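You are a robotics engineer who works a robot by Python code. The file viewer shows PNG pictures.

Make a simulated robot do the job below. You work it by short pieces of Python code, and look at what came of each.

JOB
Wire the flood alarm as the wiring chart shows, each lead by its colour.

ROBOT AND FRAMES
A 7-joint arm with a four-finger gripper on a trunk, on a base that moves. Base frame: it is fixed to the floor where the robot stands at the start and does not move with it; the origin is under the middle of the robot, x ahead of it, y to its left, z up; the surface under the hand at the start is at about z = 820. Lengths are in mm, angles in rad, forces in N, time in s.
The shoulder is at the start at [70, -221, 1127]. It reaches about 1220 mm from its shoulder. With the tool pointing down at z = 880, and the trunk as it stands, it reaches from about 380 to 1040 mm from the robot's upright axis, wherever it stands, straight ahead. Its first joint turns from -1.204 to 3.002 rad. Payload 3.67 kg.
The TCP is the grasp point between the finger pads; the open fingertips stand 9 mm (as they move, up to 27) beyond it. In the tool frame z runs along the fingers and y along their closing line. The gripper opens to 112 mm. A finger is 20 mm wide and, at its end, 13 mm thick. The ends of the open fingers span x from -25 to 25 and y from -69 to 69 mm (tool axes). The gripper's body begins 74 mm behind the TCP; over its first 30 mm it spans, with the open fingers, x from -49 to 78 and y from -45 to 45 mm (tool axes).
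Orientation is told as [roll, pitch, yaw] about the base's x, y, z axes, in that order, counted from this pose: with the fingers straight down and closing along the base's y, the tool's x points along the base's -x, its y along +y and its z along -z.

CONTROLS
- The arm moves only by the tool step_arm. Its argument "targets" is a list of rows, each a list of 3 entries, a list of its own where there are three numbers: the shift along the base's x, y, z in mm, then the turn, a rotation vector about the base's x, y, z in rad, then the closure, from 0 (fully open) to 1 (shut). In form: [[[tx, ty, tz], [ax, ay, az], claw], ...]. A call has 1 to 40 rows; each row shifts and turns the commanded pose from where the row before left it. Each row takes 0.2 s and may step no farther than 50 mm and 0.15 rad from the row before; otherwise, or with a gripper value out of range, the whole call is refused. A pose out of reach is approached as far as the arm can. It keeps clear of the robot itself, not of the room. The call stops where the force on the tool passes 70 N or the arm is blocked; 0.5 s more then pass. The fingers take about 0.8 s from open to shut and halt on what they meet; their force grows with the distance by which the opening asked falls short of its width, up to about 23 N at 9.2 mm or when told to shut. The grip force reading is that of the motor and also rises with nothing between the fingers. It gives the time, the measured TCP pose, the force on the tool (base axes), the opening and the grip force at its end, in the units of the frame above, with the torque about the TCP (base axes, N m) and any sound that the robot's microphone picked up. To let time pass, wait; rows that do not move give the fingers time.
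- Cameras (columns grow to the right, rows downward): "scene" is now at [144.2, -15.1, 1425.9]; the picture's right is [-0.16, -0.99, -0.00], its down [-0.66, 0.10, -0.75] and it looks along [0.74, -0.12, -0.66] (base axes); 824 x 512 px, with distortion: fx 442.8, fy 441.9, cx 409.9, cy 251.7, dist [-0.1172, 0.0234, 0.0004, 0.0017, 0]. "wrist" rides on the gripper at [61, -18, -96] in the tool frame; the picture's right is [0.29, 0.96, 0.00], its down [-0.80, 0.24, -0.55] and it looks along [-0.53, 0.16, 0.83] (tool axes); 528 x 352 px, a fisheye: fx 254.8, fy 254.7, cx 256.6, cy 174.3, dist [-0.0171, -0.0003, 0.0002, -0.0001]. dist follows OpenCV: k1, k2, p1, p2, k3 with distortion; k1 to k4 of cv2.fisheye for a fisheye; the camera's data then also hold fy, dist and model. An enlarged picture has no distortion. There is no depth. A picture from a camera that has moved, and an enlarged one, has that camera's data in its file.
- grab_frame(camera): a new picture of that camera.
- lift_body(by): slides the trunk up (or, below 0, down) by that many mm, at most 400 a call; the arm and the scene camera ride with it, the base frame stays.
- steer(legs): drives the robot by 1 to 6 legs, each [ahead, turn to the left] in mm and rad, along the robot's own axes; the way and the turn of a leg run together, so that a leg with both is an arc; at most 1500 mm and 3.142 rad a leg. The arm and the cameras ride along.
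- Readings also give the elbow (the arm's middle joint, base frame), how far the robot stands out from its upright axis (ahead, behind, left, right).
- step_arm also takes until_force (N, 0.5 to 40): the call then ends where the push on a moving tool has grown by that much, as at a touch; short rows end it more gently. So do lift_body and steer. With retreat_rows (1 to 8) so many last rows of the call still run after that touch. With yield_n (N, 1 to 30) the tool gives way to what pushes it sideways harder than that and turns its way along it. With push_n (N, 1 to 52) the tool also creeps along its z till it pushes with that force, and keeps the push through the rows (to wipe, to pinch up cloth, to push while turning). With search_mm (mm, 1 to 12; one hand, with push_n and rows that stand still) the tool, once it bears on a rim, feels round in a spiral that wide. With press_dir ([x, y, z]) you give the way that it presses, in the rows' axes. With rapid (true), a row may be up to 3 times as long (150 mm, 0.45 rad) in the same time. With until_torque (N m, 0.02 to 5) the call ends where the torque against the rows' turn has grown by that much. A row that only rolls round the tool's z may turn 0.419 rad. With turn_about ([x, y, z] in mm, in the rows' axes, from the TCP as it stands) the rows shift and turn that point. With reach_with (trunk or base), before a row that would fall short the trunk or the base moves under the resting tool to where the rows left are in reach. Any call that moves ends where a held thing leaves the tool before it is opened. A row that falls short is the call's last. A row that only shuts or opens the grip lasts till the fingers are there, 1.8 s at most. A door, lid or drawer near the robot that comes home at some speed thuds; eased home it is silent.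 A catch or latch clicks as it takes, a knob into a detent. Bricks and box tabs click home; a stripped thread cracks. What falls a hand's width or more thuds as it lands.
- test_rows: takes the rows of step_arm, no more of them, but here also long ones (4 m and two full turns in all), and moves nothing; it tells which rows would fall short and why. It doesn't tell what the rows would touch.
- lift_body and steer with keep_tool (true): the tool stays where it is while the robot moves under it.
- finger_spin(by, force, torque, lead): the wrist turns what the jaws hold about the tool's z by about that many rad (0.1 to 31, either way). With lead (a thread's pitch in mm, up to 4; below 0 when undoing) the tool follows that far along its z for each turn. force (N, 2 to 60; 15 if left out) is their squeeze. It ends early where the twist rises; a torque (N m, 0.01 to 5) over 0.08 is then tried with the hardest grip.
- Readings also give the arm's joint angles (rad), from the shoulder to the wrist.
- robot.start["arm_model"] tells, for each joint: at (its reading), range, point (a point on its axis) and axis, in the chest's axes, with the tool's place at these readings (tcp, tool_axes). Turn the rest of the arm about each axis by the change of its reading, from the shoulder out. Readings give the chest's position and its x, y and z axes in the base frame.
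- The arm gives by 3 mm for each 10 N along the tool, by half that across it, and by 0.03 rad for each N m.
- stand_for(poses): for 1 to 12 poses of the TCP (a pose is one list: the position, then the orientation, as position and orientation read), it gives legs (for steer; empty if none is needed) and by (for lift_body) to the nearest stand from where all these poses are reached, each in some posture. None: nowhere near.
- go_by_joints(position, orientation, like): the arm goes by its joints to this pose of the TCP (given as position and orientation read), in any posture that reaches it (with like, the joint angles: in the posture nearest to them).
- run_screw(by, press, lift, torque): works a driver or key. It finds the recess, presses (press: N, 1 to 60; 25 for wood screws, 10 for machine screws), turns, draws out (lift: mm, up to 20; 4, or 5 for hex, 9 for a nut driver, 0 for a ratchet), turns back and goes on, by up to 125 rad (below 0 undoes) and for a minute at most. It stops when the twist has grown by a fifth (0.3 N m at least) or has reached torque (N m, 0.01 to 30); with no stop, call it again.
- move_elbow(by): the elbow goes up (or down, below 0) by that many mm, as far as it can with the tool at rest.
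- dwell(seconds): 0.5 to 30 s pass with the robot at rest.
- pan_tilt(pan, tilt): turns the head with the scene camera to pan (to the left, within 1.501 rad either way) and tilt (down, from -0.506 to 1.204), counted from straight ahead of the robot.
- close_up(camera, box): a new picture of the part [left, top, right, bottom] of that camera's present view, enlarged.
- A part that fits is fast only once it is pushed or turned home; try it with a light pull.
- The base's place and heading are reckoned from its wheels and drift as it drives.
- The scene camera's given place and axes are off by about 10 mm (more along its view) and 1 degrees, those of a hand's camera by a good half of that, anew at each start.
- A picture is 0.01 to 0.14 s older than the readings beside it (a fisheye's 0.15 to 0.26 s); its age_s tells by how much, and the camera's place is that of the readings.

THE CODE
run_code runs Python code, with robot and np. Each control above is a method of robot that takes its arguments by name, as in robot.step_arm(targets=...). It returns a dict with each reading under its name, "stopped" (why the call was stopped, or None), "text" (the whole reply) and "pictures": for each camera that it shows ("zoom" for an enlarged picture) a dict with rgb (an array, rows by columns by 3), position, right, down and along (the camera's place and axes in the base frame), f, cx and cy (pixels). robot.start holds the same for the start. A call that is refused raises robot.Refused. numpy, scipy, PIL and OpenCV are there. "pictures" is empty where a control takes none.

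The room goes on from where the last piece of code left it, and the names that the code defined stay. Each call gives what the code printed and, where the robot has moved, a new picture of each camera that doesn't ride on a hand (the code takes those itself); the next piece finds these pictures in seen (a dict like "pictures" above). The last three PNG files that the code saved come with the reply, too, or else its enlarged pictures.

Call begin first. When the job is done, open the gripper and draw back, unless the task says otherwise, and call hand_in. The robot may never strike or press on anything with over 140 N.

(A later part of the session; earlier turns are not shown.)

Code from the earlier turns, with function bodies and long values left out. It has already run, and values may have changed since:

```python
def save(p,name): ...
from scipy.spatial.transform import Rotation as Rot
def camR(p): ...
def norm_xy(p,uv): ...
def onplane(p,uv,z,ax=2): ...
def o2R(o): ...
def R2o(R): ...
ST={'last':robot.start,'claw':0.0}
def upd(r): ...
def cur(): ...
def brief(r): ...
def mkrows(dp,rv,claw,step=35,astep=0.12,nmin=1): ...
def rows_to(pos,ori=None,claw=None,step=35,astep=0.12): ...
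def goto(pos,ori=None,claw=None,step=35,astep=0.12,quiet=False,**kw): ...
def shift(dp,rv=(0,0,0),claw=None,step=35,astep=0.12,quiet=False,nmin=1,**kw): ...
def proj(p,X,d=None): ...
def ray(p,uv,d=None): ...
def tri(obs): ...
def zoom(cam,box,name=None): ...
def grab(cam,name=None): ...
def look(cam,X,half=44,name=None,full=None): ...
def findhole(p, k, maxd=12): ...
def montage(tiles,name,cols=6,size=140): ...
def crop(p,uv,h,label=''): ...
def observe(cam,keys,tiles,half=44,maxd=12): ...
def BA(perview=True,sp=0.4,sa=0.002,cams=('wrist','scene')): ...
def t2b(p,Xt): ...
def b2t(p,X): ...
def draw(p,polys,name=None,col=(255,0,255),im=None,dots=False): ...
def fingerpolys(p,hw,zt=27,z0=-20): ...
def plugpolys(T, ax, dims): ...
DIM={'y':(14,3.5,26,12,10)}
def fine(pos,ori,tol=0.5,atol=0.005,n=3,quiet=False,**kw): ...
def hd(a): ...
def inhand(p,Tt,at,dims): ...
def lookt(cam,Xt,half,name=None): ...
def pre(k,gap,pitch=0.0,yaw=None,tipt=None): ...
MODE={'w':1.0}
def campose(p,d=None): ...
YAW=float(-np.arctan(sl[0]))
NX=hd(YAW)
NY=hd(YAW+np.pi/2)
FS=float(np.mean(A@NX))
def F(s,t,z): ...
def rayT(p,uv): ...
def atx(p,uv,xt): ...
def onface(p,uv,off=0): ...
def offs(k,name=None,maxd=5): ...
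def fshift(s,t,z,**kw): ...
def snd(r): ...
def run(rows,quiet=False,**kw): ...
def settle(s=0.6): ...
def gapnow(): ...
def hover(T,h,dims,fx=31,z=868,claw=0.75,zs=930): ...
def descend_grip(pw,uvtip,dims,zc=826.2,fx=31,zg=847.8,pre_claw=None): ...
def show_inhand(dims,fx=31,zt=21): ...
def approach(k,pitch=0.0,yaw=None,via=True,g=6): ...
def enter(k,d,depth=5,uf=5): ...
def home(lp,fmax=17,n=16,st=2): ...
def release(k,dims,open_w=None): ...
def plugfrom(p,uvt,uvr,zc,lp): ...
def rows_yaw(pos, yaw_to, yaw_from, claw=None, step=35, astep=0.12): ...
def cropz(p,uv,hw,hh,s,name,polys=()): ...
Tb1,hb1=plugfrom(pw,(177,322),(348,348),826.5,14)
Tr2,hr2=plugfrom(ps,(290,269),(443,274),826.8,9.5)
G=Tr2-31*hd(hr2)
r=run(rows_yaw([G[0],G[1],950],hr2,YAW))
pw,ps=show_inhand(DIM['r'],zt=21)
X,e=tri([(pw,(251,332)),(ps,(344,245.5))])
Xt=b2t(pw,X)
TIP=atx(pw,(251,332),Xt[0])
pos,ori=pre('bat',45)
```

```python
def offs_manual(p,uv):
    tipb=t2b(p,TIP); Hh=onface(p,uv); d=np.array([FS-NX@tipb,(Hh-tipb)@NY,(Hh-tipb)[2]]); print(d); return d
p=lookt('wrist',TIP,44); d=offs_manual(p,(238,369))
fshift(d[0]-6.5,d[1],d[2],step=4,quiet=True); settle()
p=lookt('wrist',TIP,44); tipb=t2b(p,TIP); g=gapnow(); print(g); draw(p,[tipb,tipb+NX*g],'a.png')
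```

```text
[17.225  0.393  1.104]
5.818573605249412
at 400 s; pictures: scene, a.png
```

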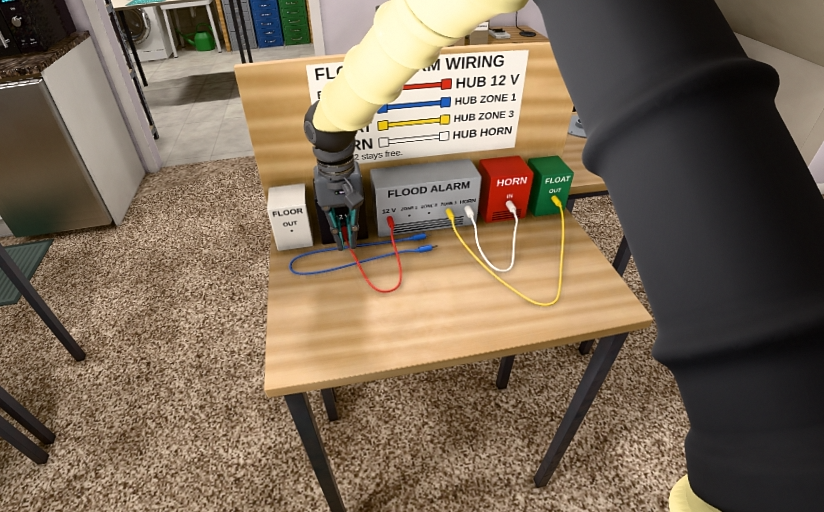

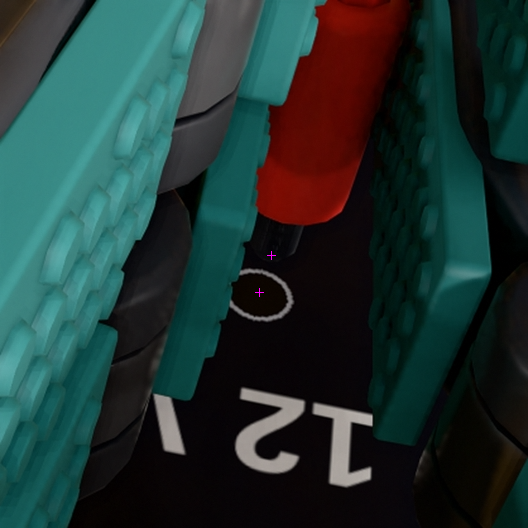

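```python
d=offs_manual(p,(261,295))
p=enter('bat',np.array([6.0,d[1],d[2]*0.5]),depth=4); save(p,'c.png')
if gapnow()<-2.2 and abs(ST['last']['mean force'][0])<5:
    print(home(9.5,n=10)); p=lookt('wrist',TIP,44,'a.png')
```

```text
[5.819 0.306 0.305]
t 403.2 pos [837.7   8.1 890.1] ori [-0.003 -0.003  0.053] F [-0.8  0.   0.6] M [ 0.01 -0.04 -0.01] w 12.6 gf 22.4 stop stopped in row 8: the force on the tool changed by as much as was asked; the commanded pose now lies on the row's line, as far along as the tool got
gap -0.89 [-0.54, 0.6, 0.81]
at 404 s; pictures: scene, a.png, c.png
```

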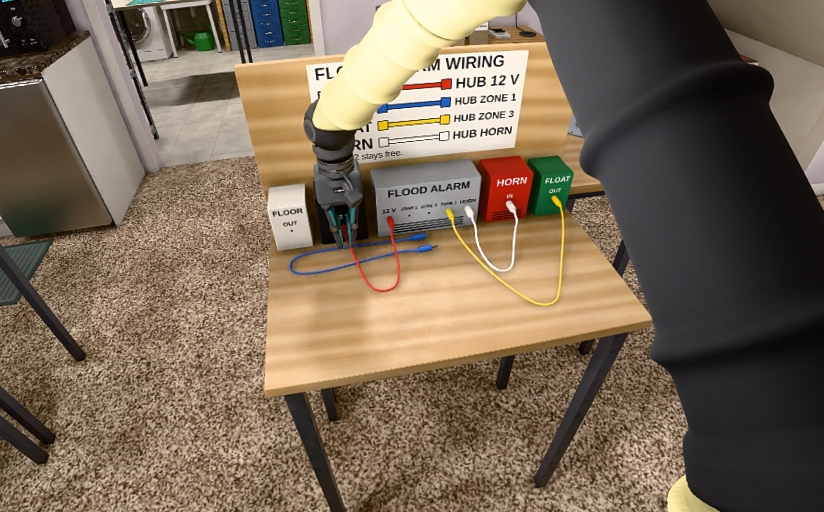

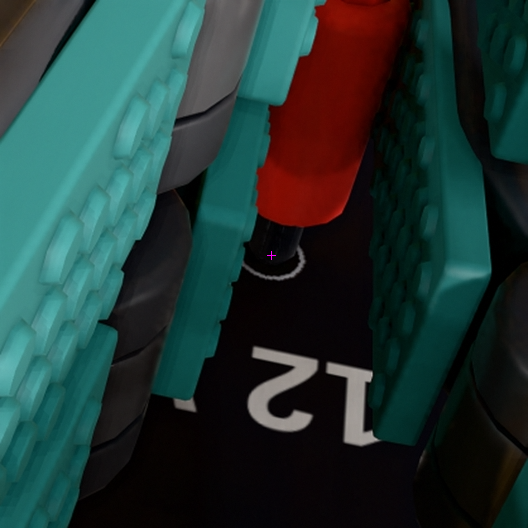

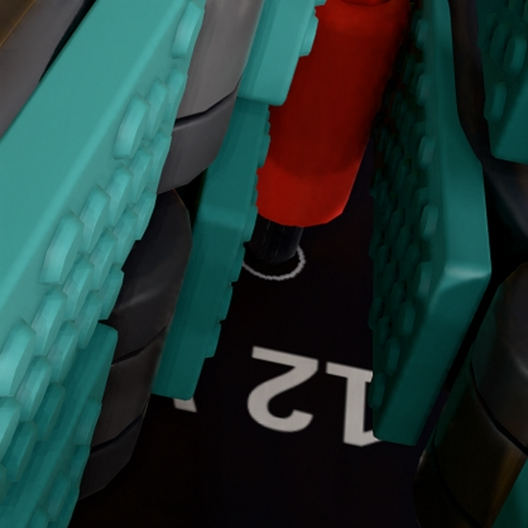

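```python
fshift(-0.5,0,0,quiet=True)
p=enter('bat',np.array([0,0.1,1.0]),depth=4)
```

```text
t 406.1 pos [838.5   7.4 890.4] ori [0.    0.001 0.053] F [-2.3  1.4 -1.6] M [0.02 0.1  0.07] w 12.1 gf 22.7 stop None
gap -1.48 [-2.58, 1.08, -1.4]
at 407 s; pictures: scene, a.png
```

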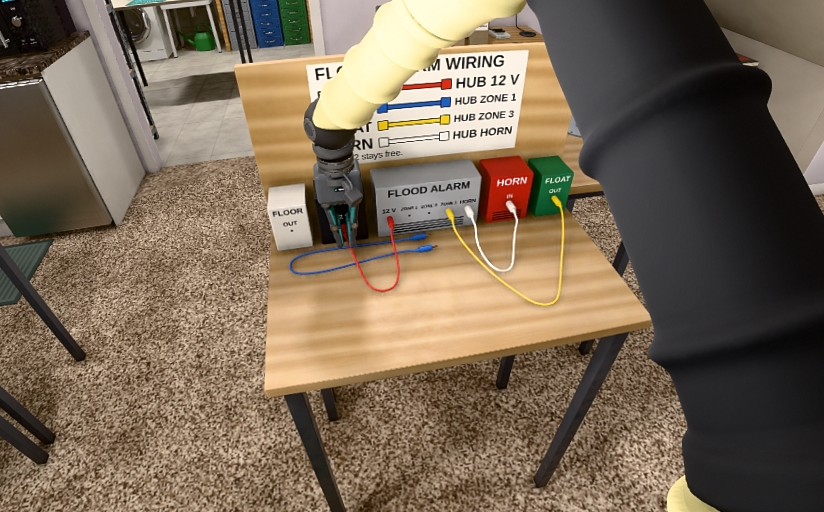

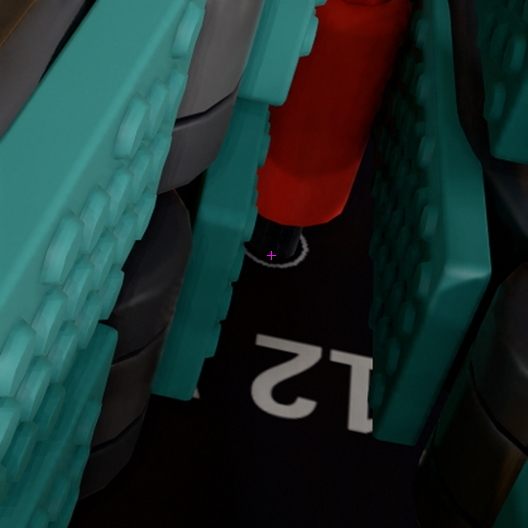

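```python
print(home(9.5,n=10)); p=lookt('wrist',TIP,44,'a.png')
```

```text
-3.11 [-5.64 -0.7  -1.5 ] My 0.15 
-4.35 [-8.64 -1.75  1.06] My 0.11 
-7.18 [-8.53 -1.29  1.27] My 0.12 
  SOUND: ['heard: snap']
-10.02 [-9.   -1.09  1.44] My 0.1 
-9.31 [-11.63  -0.58   1.78] My 0.2 
-9.25 [-15.04   0.99   0.09] My 0.31 
-9.38 [-21.88  -0.68   0.25] My 0.43 
True
at 416 s; pictures: scene, a.png
```

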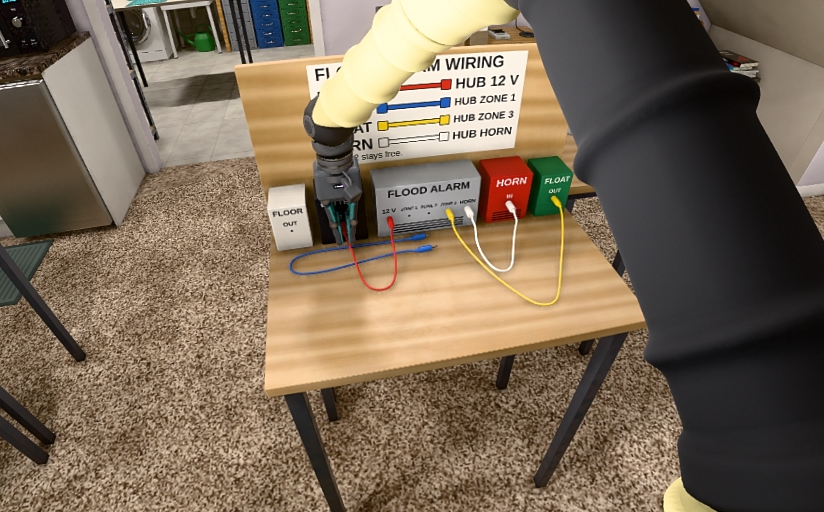

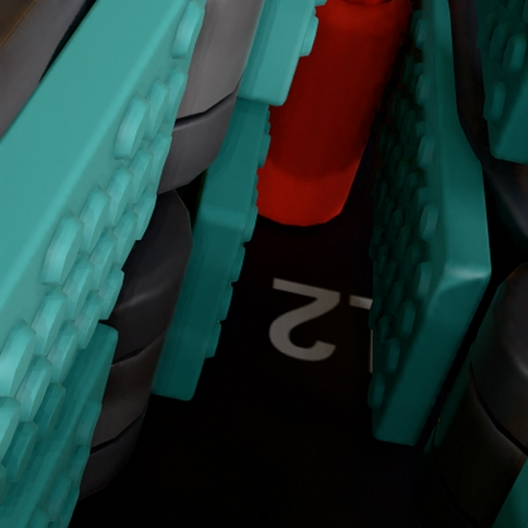

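```python
release('bat',DIM['r'])
import shutil; shutil.copy('a.png','c.png')
goto([760,-130,990],[0,0,YAW],claw=1-17/112)
hc=-1.50
run(rows_yaw([780,-130,975],hc,YAW))
def Rtilt(phi,h): return Rot.from_rotvec(-phi*NY).as_matrix()@o2R([0,0,h])
Cb=Tb1-13*hd(hb1); print(Cb,FS-Cb@NX)
phi=np.radians(15); Rt=Rtilt(phi,hc); PT=np.array([-12,0.5,26.])
Gc=Cb-2.5*NX-Rt@PT; print(Gc)
rows=rows_to(Gc-Rt[:,2]*110,Rt); print(robot.test_rows(targets=rows+mkrows(Rt[:,2]*110,np.zeros(3),ST['claw']))['text'])
run(rows)
goto(Gc-Rt[:,2]*35,Rt,step=10,until_force=5); settle()
MODE['w']=0.5; pw=look('wrist',Cb,55); draw(pw,plugpolys(Tb1,hd(hb1),DIM['b']),'a.png'); MODE['w']=1
ps=look('scene',Cb+[0,0,50],90,'b.png')
```

```text
-9.35 [-16.23, -1.05, -0.52]
-9.37 [-10.34, -1.37, -0.33]
-9.35 [-3.64, -0.19, -0.85]
-9.35 [-3.43, 0.47, -1.0]
-9.29 [-0.95, -0.05, -1.8]
-9.29 [2.32, 0.64, -4.1]
-9.33 [-0.34, 0.4, -1.87]
t 423.7 pos [847.7   8.6 892.4] ori [-0.002 -0.005  0.05 ] F [-0.2  0.5  1.2] M [-0.02  0.02  0.03] w 22.2 gf 0.0 stop None
t 425.4 pos [835.9   6.7 938.1] ori [-0.002 -0.005  0.05 ] F [-0.5  1.  -0.5] M [-0.01  0.    0.01] w 22.2 gf 0.1 stop None
t 426.3 pos [796.2   7.  977. ] ori [ 0.    -0.001  0.053] F [-0.4 -0.2  0.1] M [0.04 0.   0.03] w 55.9 gf 0.1 stop None
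t 428.3 pos [ 758.5 -130.1  988.2] ori [ 0.003 -0.003  0.044] F [-0.6  1.3 -0.7] M [0.   0.05 0.02] w 17.1 gf 0.0 stop None
t 431.3 pos [ 782.4 -129.1  975.6] ori [-0.003  0.004 -1.506] F [-0.4  0.3 -0.2] M [ 0.    0.02 -0.03] w 17.1 gf 0.0 stop None
[ 869.118 -144.203  826.5  ] 20.54295836303413
[ 858.578 -132.711  851.414]
every row is in reach
t 432.3 pos [ 830.7 -133.4  958.4] ori [ 0.263 -0.015 -1.498] F [0.4 0.8 0.1] M [0.   0.01 0.  ] w 17.1 gf 0.0 stop None
t 435.7 pos [ 846.6 -133.9  885.9] ori [ 0.264 -0.005 -1.499] F [0.2 0.  0.7] M [-0.02 -0.03  0.  ] w 17.1 gf 0.0 stop None
at 436 s; pictures: scene, c.png, a.png, b.png
```

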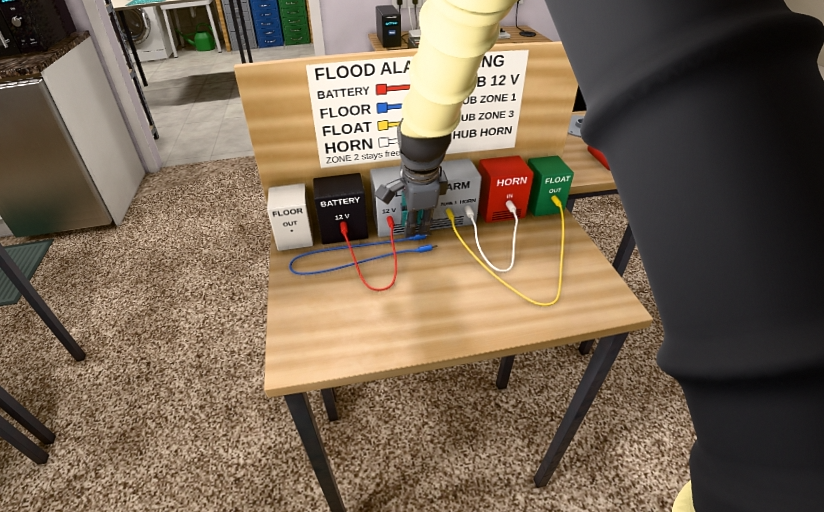

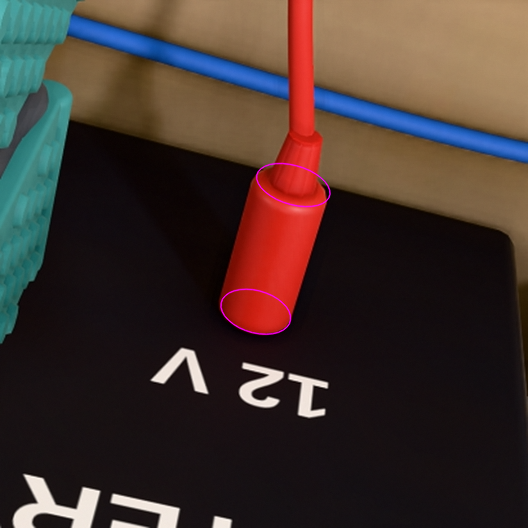

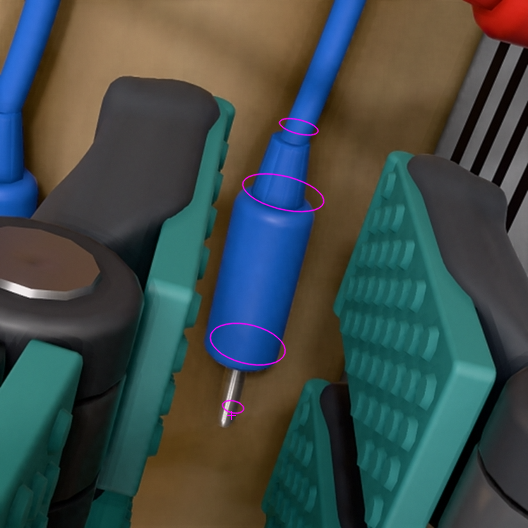

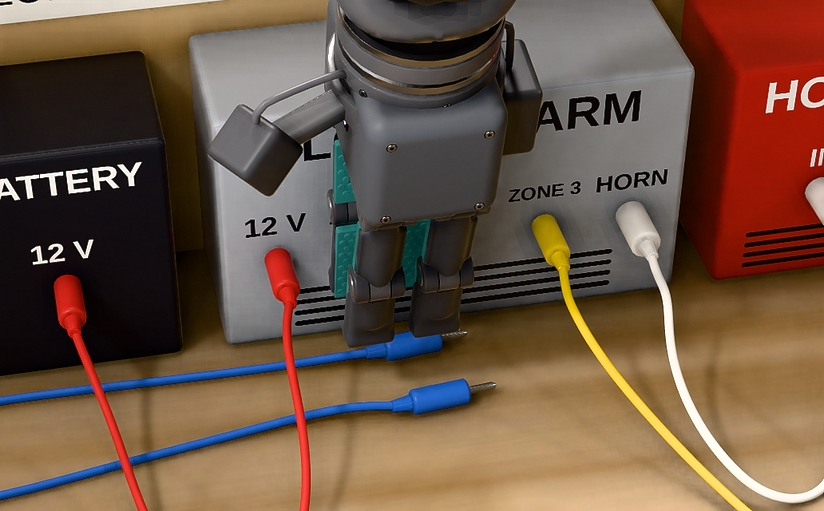

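```python
Xa=onplane(pw,(226,426),826.5); Xb=onplane(pw,(291,137),826.5); Cw=Xa+(Xb-Xa)*27/50
print(b2t(pw,Xa),b2t(pw,Xb),b2t(pw,Cw),np.linalg.norm(Xa-Xb))
o,R=cur(); ct=b2t(pw,Cw)
dl=R@np.array([ct[0]+13,ct[1]-(1.0+2.3),0]); print(dl)
shift(dl,quiet=True); 
r=shift(R[:,2]*(ct[2]-25.5),step=2,until_force=3); print(settle()['mean force'],ST['last']['moment'])
pw=lookt('wrist',[-15,1,25],55,'a.png'); ps=look('scene',Cb+[0,0,30],68,'b.png')
```

```text
[-39.916   7.276  63.913] [10.381  3.086 62.52 ] [-12.756   5.014  63.161] 50.489787975373254
[1.632 0.365 0.446]
t 441.6 pos [ 859.3 -133.7  849.9] ori [ 0.264 -0.003 -1.499] F [1.  0.4 1.3] M [ 0.06  0.01 -0.02] w 17.1 gf 0.1 stop stopped in row 19: the force on the tool changed by as much as was asked; the commanded pose now lies on the row's line, as far along as the tool got
[0.31, -0.14, 0.86] [0.0, 0.0, 0.01]
at 442 s; pictures: scene, a.png, b.png
```

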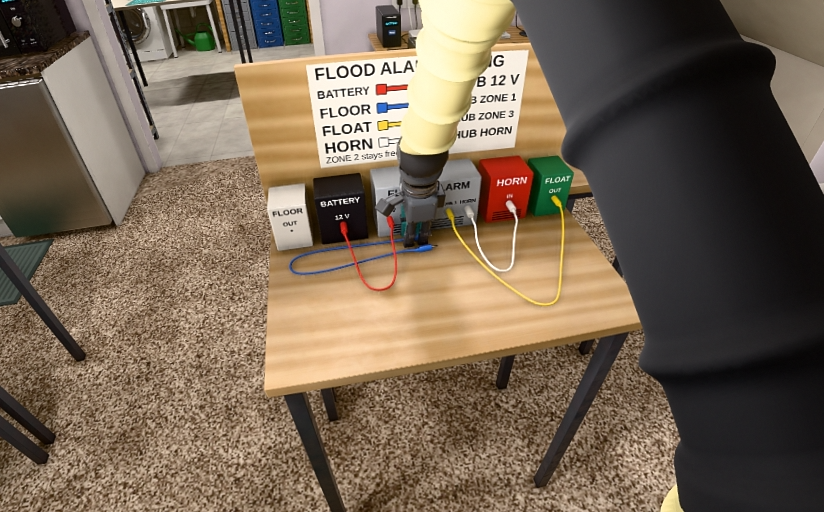

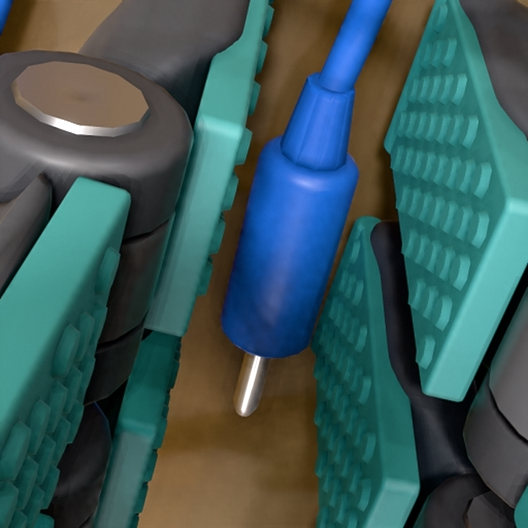

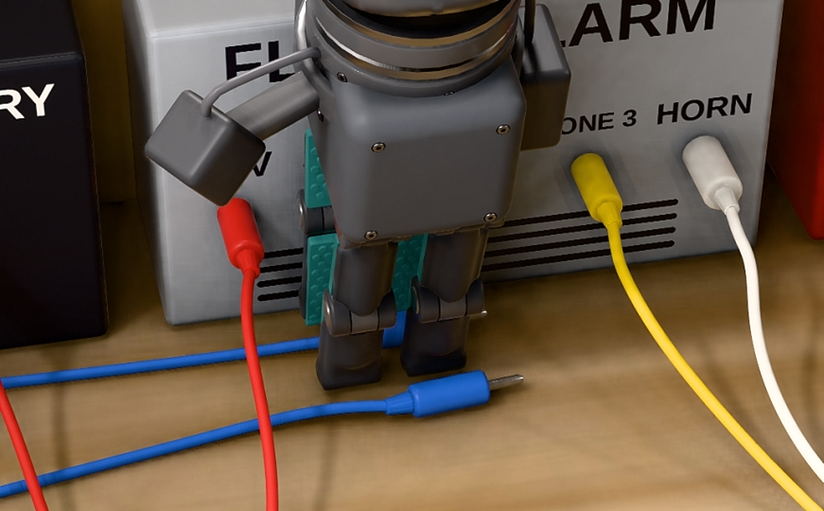

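```python
o,R=cur(); P0=o+R@PT
def depth(ph): return 27*np.cos(ph)+14.8*np.sin(ph)
poses=[]
for D in np.arange(0,42.1,3):
    ph=np.radians(15)*np.clip(1-(D-6)/30,0,1); hh=hc-0.12*D/42
    Rr=Rtilt(ph,hh); pos=P0-NX*D-Rr@PT; pos[2]=o[2]-depth(np.radians(15))+depth(ph)+0.9
    poses.append((pos,Rr))
def rows_path(poses,start,claw):
    rows=[]; p,R=start
    for q,Q in poses:
        rows.append([list(map(float,q-p)),list(map(float,Rot.from_matrix(Q@R.T).as_rotvec())),float(claw)]); p,R=q,Q
    return rows
rows=rows_path(poses,(o,Rtilt(np.radians(15),hc)),ST['claw'])
r=run(rows[:6],until_force=6); settle(); lookt('wrist',[-15,1,25],55,'c.png')
if not r['stopped']: r=run(rows[6:],until_force=6); print(settle()['mean force'])
pw=lookt('wrist',[-15,1,22],55,'a.png'); ps=lookt('scene',[-15,1,10],68,'b.png')
```

```text
t 444.2 pos [ 848.4 -134.3  853.6] ori [ 0.211  0.004 -1.539] F [-0.4  0.2  1.9] M [-0.04 -0.05  0.01] w 17.1 gf 0.9 stop stopped in row 6: the force on the tool changed by as much as was asked; the commanded pose now lies on the row's line, as far along as the tool got
at 445 s; pictures: scene, c.png, a.png, b.png
```

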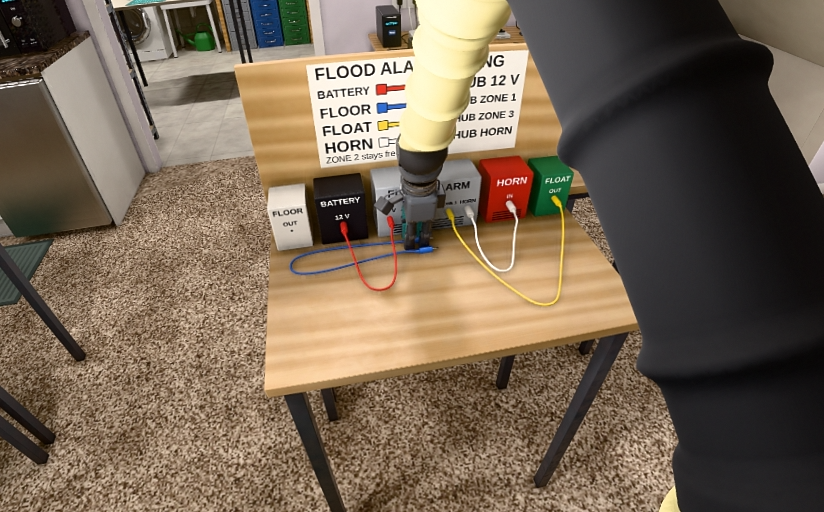

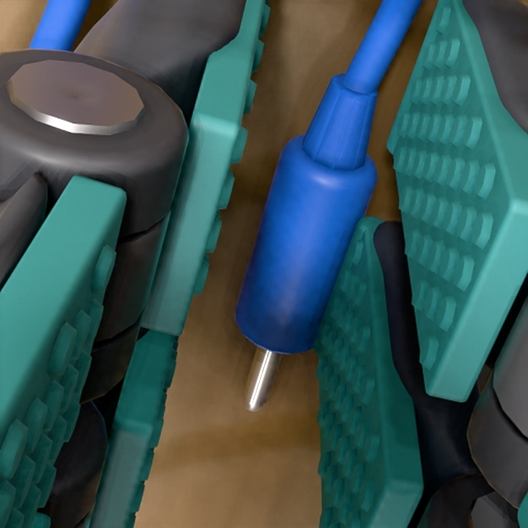

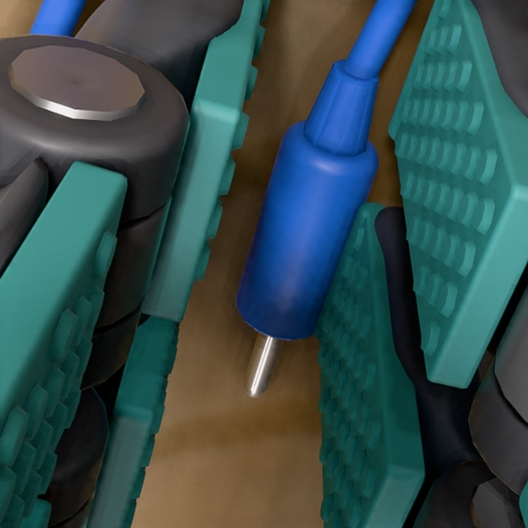

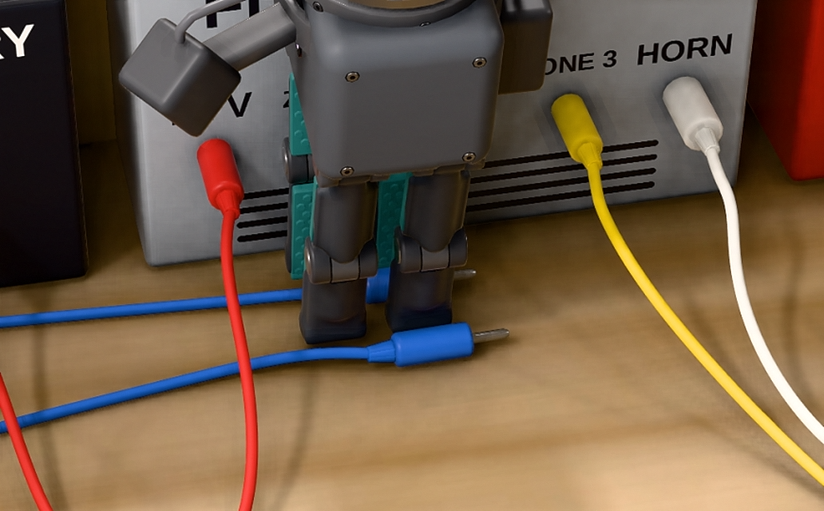

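```python
print(ST['last']['text'])
X,e=tri([(pw,(252,397)),(ps,(477,272))]); print(X,e,b2t(pw,X),FS-X@NX)
Xa=onplane(pw,(252,397),826.5); Xb=onplane(pw,(358,68),826.5); Cw=Xa+(Xb-Xa)*27/50
print(b2t(pw,Xa),b2t(pw,Xb),b2t(pw,Cw),np.linalg.norm(Xa-Xb),'wall',FS-Cw@NX,'head',np.arctan2((Xa-Xb)[1],(Xa-Xb)[0]))
T2,h2=plugfrom(ps,(509,333),(369,353),826.5,14); print(FS-T2@NX)
```

```text
time_s: 444.8
position: [848.9, -133.7, 852.6]
orientation: [0.214, 0.002, -1.538]
ft_force: [1.8, 0.7, 3.5]
mean force: [1.6, 0.32, 3.68]
moment: [-0.11, -0.13, 0.07]
grip_width: 17.7
gripper_force: 1.5
joint angles: [2.276, -0.14, 0.023, 1.632, 0.131, -0.428, 1.555]
elbow: [483.1, -146.2, 1431.9]
trunk travel left (down, up): [-575.0, 265.0]
robot x, y, heading: [-2.7, -1.8, -0.004]
stands out: [876.0, 280.0, 300.0, 300.0]
chest position: [-0.4, -0.3, 1127.5]
chest axes: [[1.0, 0.0, 0.0], [0.0, 1.0, 0.0001], [0.0, -0.0001, 1.0]]
head pan, tilt: [-0.157, 0.724]
[ 861.425 -173.988  825.796] [0.446 0.446] [-40.73    5.267  28.491] 29.660181488295052
[-40.636   5.454  27.812] [10.035  4.715 27.755] [-13.274   5.055  27.781] 50.67648796612969 wall 29.59676174241622 head -1.5235032312494967
tip [ 825.995 -177.974  826.5  ] len 49.1 heading -1.518
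65.30423688990652
at 445 s; pictures: none, as the robot has not moved
```

```python
shift([0,0,2.0],quiet=True); settle()
pw=lookt('wrist',[-15,1,25],55,'c.png')
Rt=Rtilt(np.radians(10.5),-1.523)
Gc=Cw-Rt@np.array([-18,1.2,23.0]); print(Gc,cur()[0])
r=goto(Gc-Rt[:,2]*7,Rt,step=2,astep=0.02,until_force=4); settle()
pw=lookt('wrist',[-18,1,25],55,'a.png')
```

```text
[ 853.942 -128.838  848.897] [ 849.1 -134.2  854. ]
t 447.1 pos [ 852.8 -129.2  855.2] ori [ 0.181  0.002 -1.523] F [-0.2 -0.2 -0.8] M [-0.01 -0.04 -0.03] w 16.7 gf 0.1 stop None
at 448 s; pictures: scene, c.png, a.png
```

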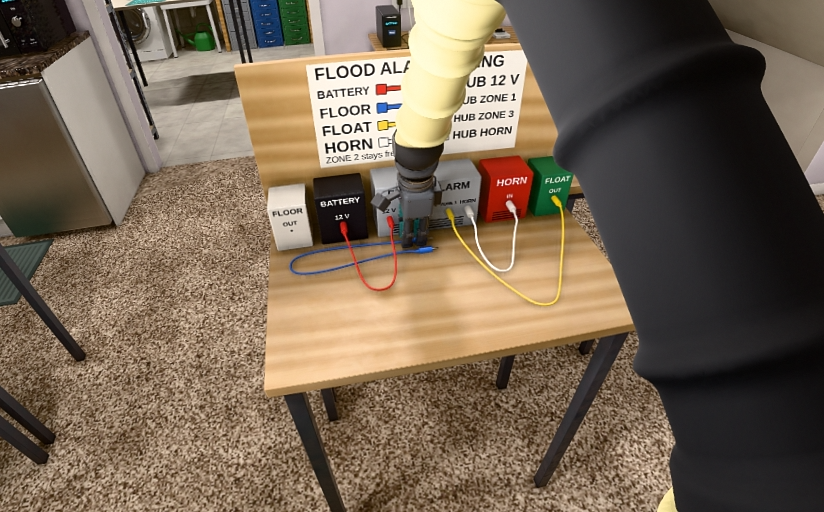

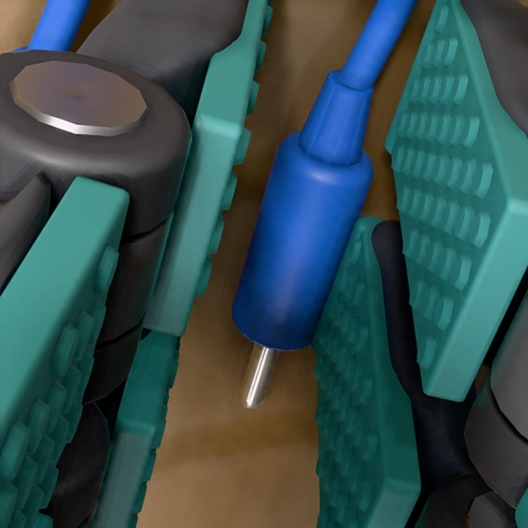

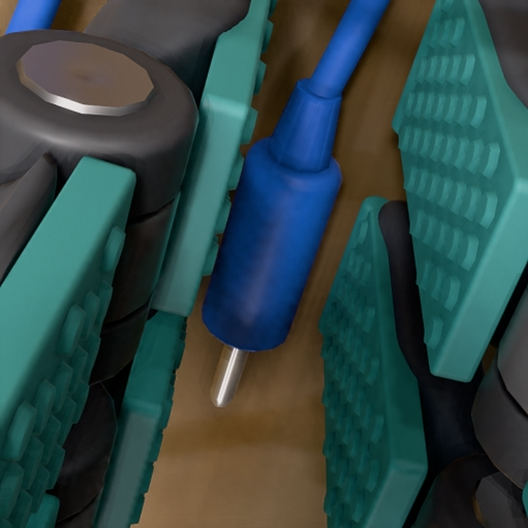

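```python
Xa=onplane(pw,(219,406),826.5); Xb=onplane(pw,(321,89),826.5); print(b2t(pw,Xa),b2t(pw,Xb),np.linalg.norm(Xa-Xb))
o,R=cur()
r=shift(R[:,2]*9,step=1.2,until_force=3); print(settle()['mean force'],ST['last']['moment'])
shift([0,0,0.3],claw=1.0,nmin=4); print(settle()['mean force'])
pw=lookt('wrist',[-25,1,23],50,'c.png')
r=shift(-NX*4+[0,0,16],step=4,until_force=6); settle()
pw=lookt('wrist',[-25,1,23],50); draw(pw,inhand(pw,[-31,1,23],[-1,0,0],DIM['b']),'a.png')
ps=lookt('scene',[-25,1,10],68); draw(ps,inhand(ps,[-31,1,23],[-1,0,0],DIM['b']),'b.png')
```

```text
[-46.167   1.235  29.41 ] [ 4.6    1.249 29.516] 50.76644644114568
t 449.7 pos [ 853.9 -128.6  849.5] ori [ 0.181  0.002 -1.523] F [ 0.2 -0.5  0.2] M [-0.05  0.04  0.03] w 16.7 gf 0.0 stop stopped in row 7: the force on the tool changed by as much as was asked; the commanded pose now lies on the row's line, as far along as the tool got
[-0.22, 0.31, 0.84] [0.0, 0.04, 0.0]
t 451.4 pos [ 854.7 -128.3  849.5] ori [ 0.181  0.002 -1.523] F [-0.3 -0.9 -1.2] M [-0.01 -0.01 -0.04] w 12.1 gf 22.7 stop None
[0.0, -0.1, 0.06]
t 453.4 pos [ 850.2 -128.3  867. ] ori [ 0.181  0.002 -1.523] F [ 0.3  0.2 -1.2] M [ 0.03 -0.02 -0.04] w 12.1 gf 23.0 stop None
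at 454 s; pictures: scene, c.png, a.png, b.png
```

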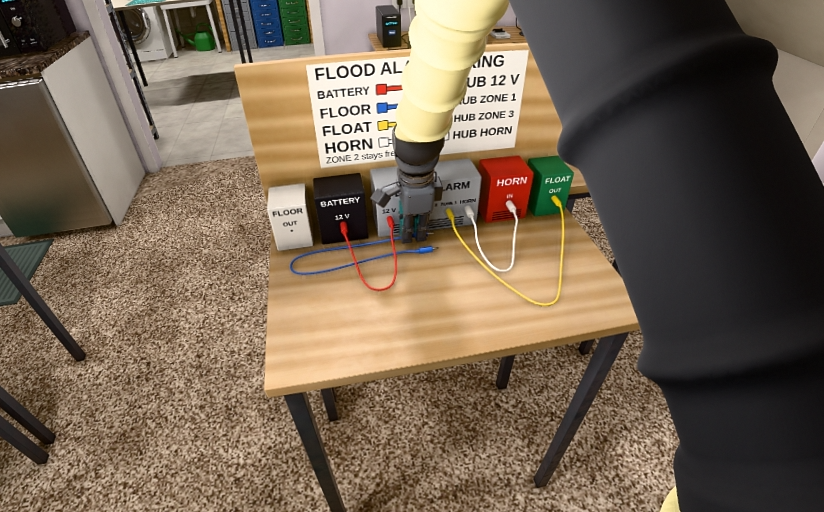

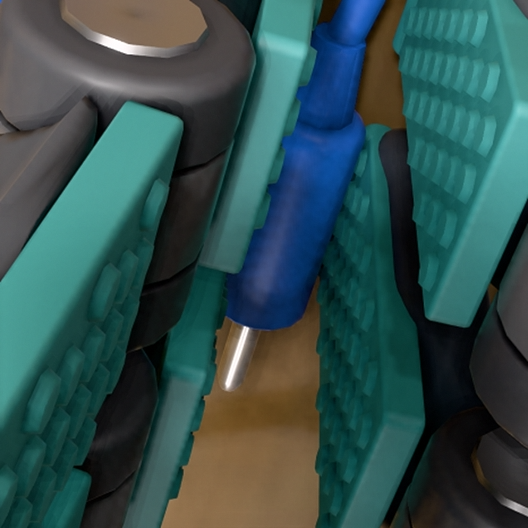

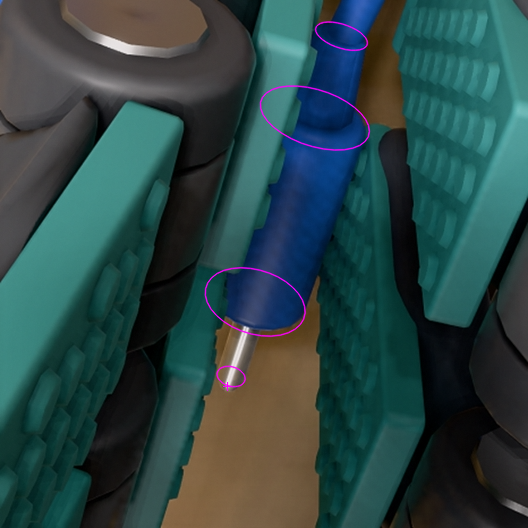

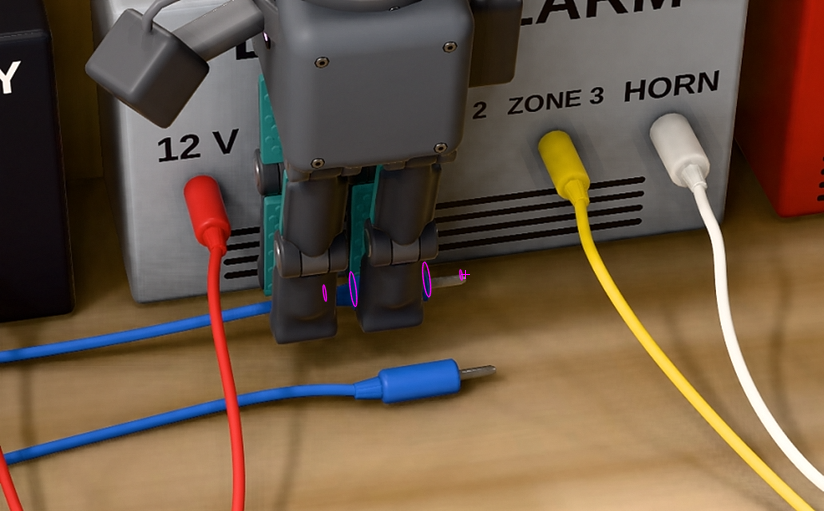

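```python
goto([800,-140,870],[0,0,-1.523],step=8,astep=0.04,until_force=6)
goto([650,-130,870],[0,0,-1.3],step=10,astep=0.04); settle()
pw=lookt('wrist',[-35,1,23],44); draw(pw,inhand(pw,[-31,1,23],[-1,0,0],DIM['b']),'a.png')
ps=lookt('scene',[-25,1,20],68); draw(ps,inhand(ps,[-31,1,23],[-1,0,0],DIM['b']),'b.png')
zoom('scene',[260,190,480,350],'c.png')
```

```text
t 456.6 pos [ 799.1 -140.   869.9] ori [ 0.004  0.004 -1.521] F [ 0.2 -0.6 -0.6] M [-0.02  0.02 -0.02] w 12.1 gf 22.7 stop None
t 460.1 pos [ 651.5 -129.3  868.7] ori [-0.001  0.002 -1.3  ] F [ 0.3  0.5 -0.9] M [-0.02  0.01  0.04] w 12.1 gf 22.8 stop None
at 461 s; pictures: scene, a.png, b.png, c.png
```

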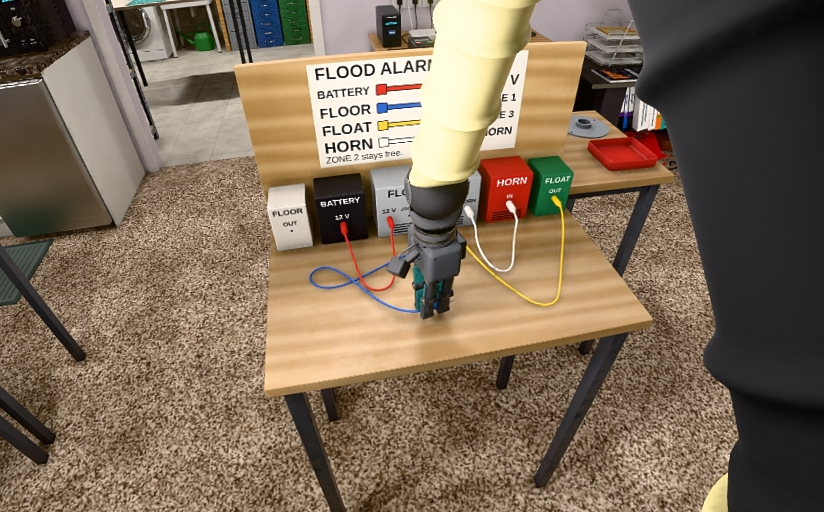

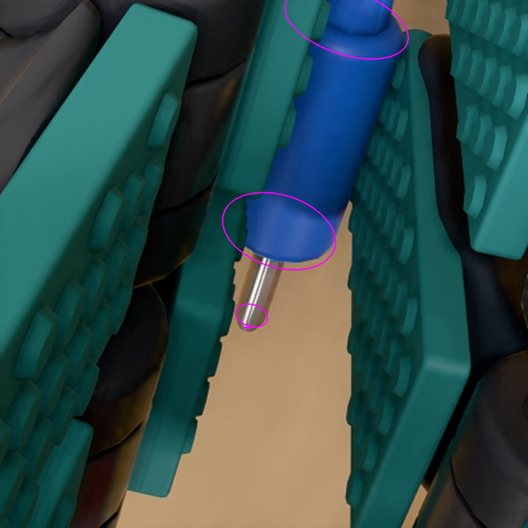

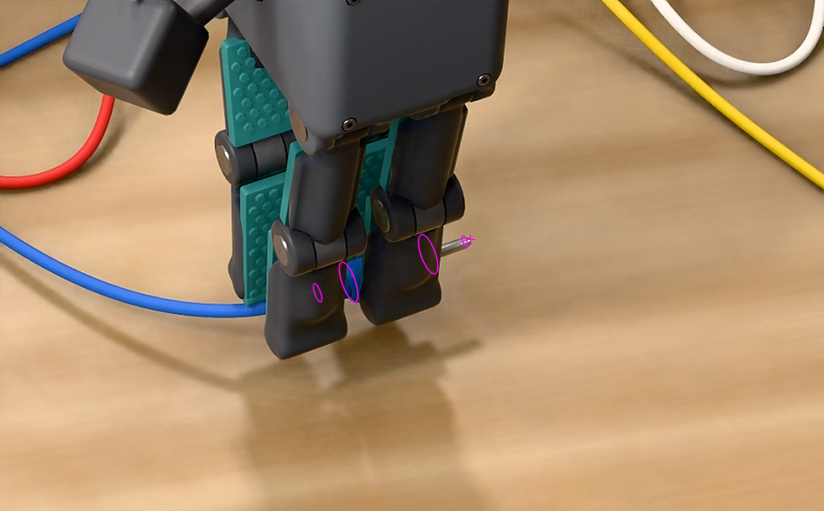

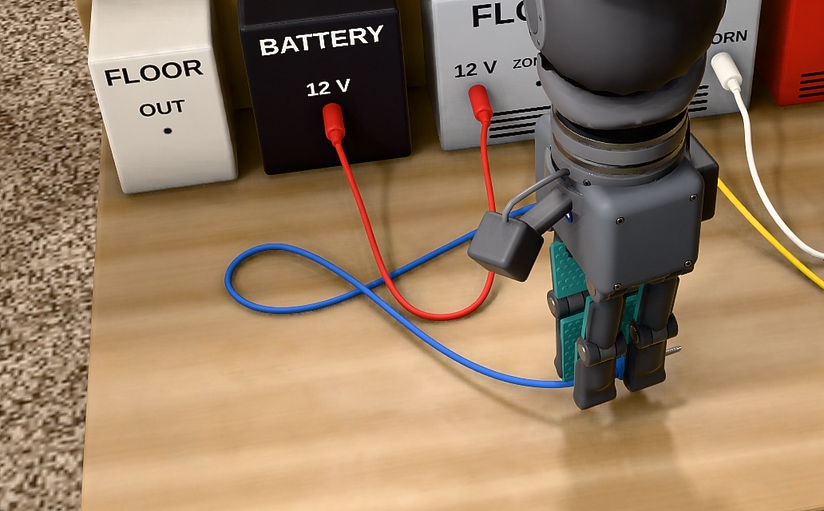

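```python
X,e=tri([(pw,(246,331)),(ps,(470,242))]); Xt=b2t(pw,X); print(Xt,e); TIP=atx(pw,(246,331),-46.0); print(TIP)
run(rows_yaw([670,-70,990],-1.2,-1.3,step=12,astep=0.06)); settle(); zoom('scene',[230,150,490,350],'a.png')
run(rows_yaw([740,0,1020],-0.7,-1.2,step=12,astep=0.06)); settle(); zoom('scene',[230,150,490,350],'b.png')
run(rows_yaw([770,70,1000],YAW,-0.7,step=12,astep=0.06)); settle(); zoom('scene',[230,150,490,350],'c.png')
```

```text
[-45.257   0.741  23.362] [0.601 0.601]
[-46.      1.039  23.364]
t 463.5 pos [669.8 -69.7 991.3] ori [-0.006 -0.005 -1.202] F [0.6 0.5 0.5] M [0.   0.   0.03] w 12.1 gf 23.2 stop None
t 466.3 pos [ 739.5    0.1 1018.8] ori [-0.001 -0.012 -0.703] F [0.1 0.7 0.3] M [-0.01  0.    0.  ] w 12.1 gf 22.7 stop None
t 469.8 pos [ 772.3   69.6 1000.2] ori [-0.001 -0.002  0.047] F [ 0.6 -0.2 -0.1] M [ 0.   -0.03  0.01] w 12.1 gf 22.4 stop None
at 470 s; pictures: scene, a.png, b.png, c.png
```

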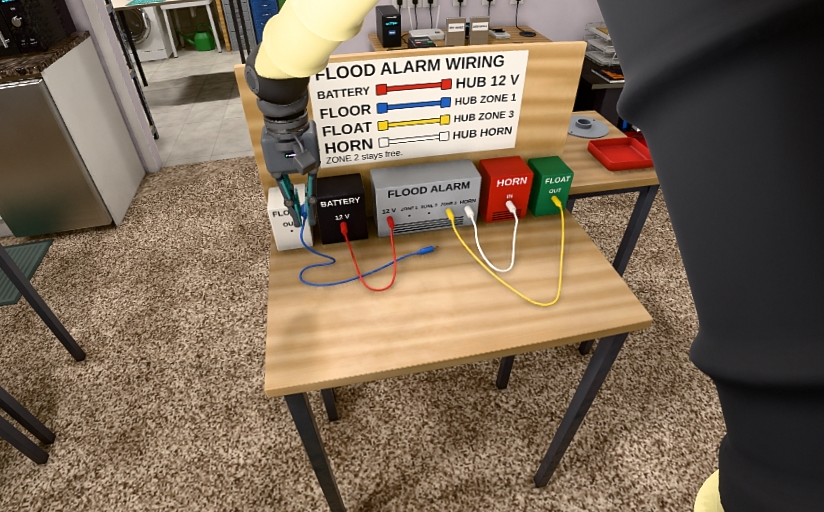

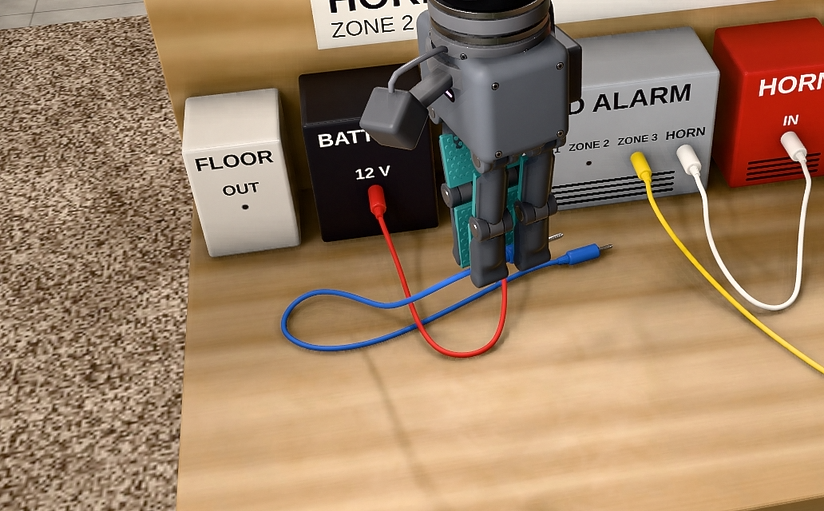

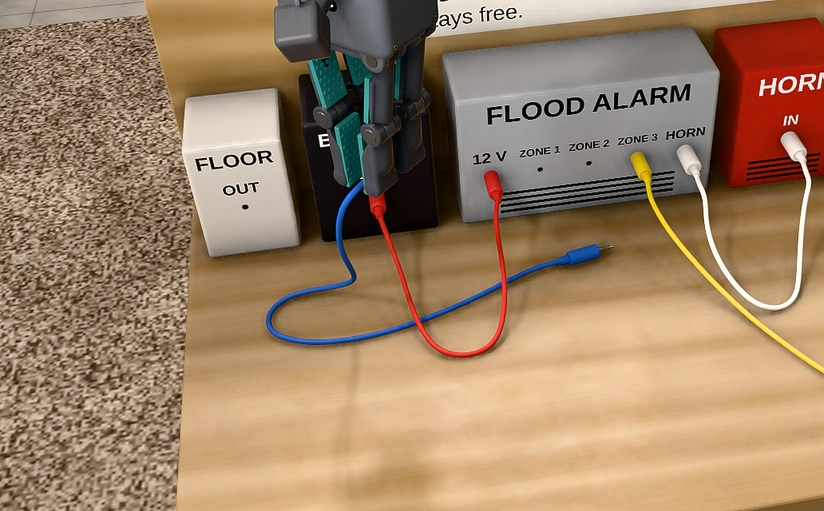

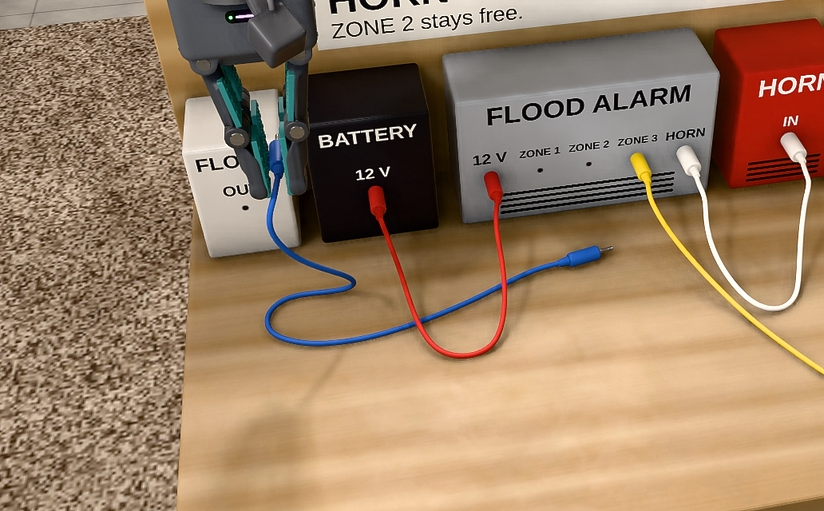

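```python
goto([730,105,940],[0,0,YAW],step=12); 
d=approach('floor',via=True,g=6); zoom('scene',[230,150,490,350],'b.png')
```

```text
t 472.2 pos [727.4 105.8 942.1] ori [ 0.    -0.001  0.044] F [-0.1  0.1  0.2] M [-0.02  0.01  0.  ] w 12.1 gf 23.0 stop None
t 473.5 pos [791.4 111.8 900.2] ori [ 0.002 -0.001  0.051] F [-0.6 -0.4  0.1] M [ 0.03 -0.01  0.03] w 12.1 gf 22.7 stop None
gap,left,up [13.582  1.44   0.46 ]  hole vs map 0.7685962438335445 0.9474855121773089 dia 4.68
no hole; gap 5.43 by map -0.2373340606525807 -0.3870190988649256
t 476.5 pos [825.8 112.7 893.8] ori [ 0.    -0.001  0.051] F [-0.1  0.1 -1.3] M [ 0.01  0.   -0.01] w 12.1 gf 22.6 stop None
at 477 s; pictures: scene, a.png, b.png
```

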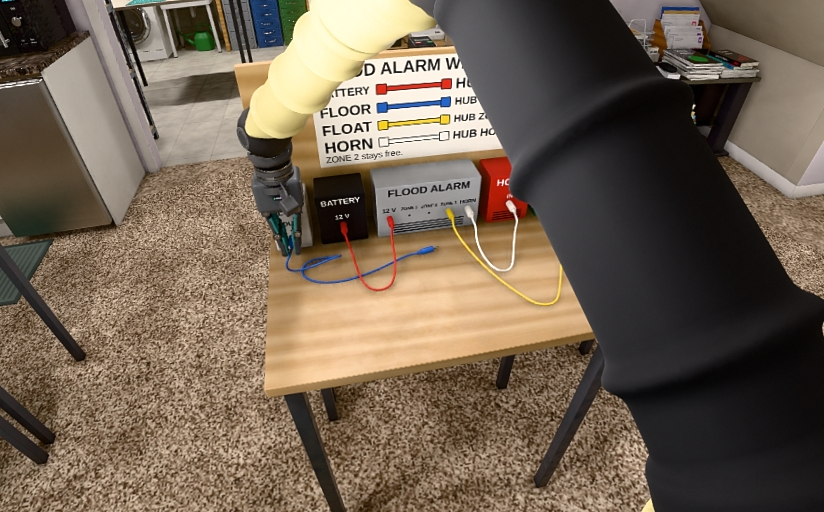

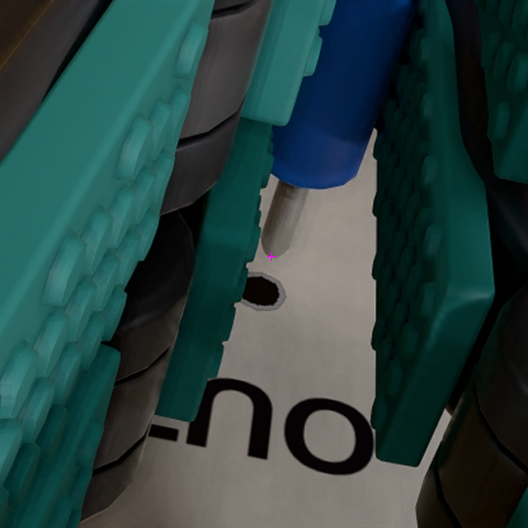

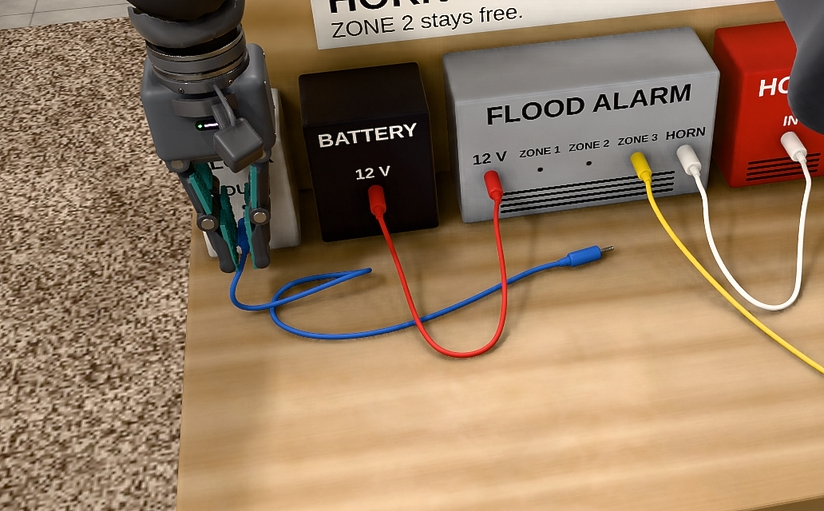

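```python
p=lookt('wrist',TIP,44); d=offs_manual(p,(261.5,290))
p=enter('floor',np.array([5.6,d[1],d[2]]),depth=5)
```

```text
[ 5.429  0.155 -0.191]
t 483.5 pos [836.5 112.5 892.7] ori [0.002 0.001 0.053] F [-1.2  1.2  0.6] M [0.01 0.05 0.02] w 12.1 gf 22.4 stop None
gap -5.2 [-2.32, 0.83, 0.28]
at 484 s; pictures: scene, a.png
```

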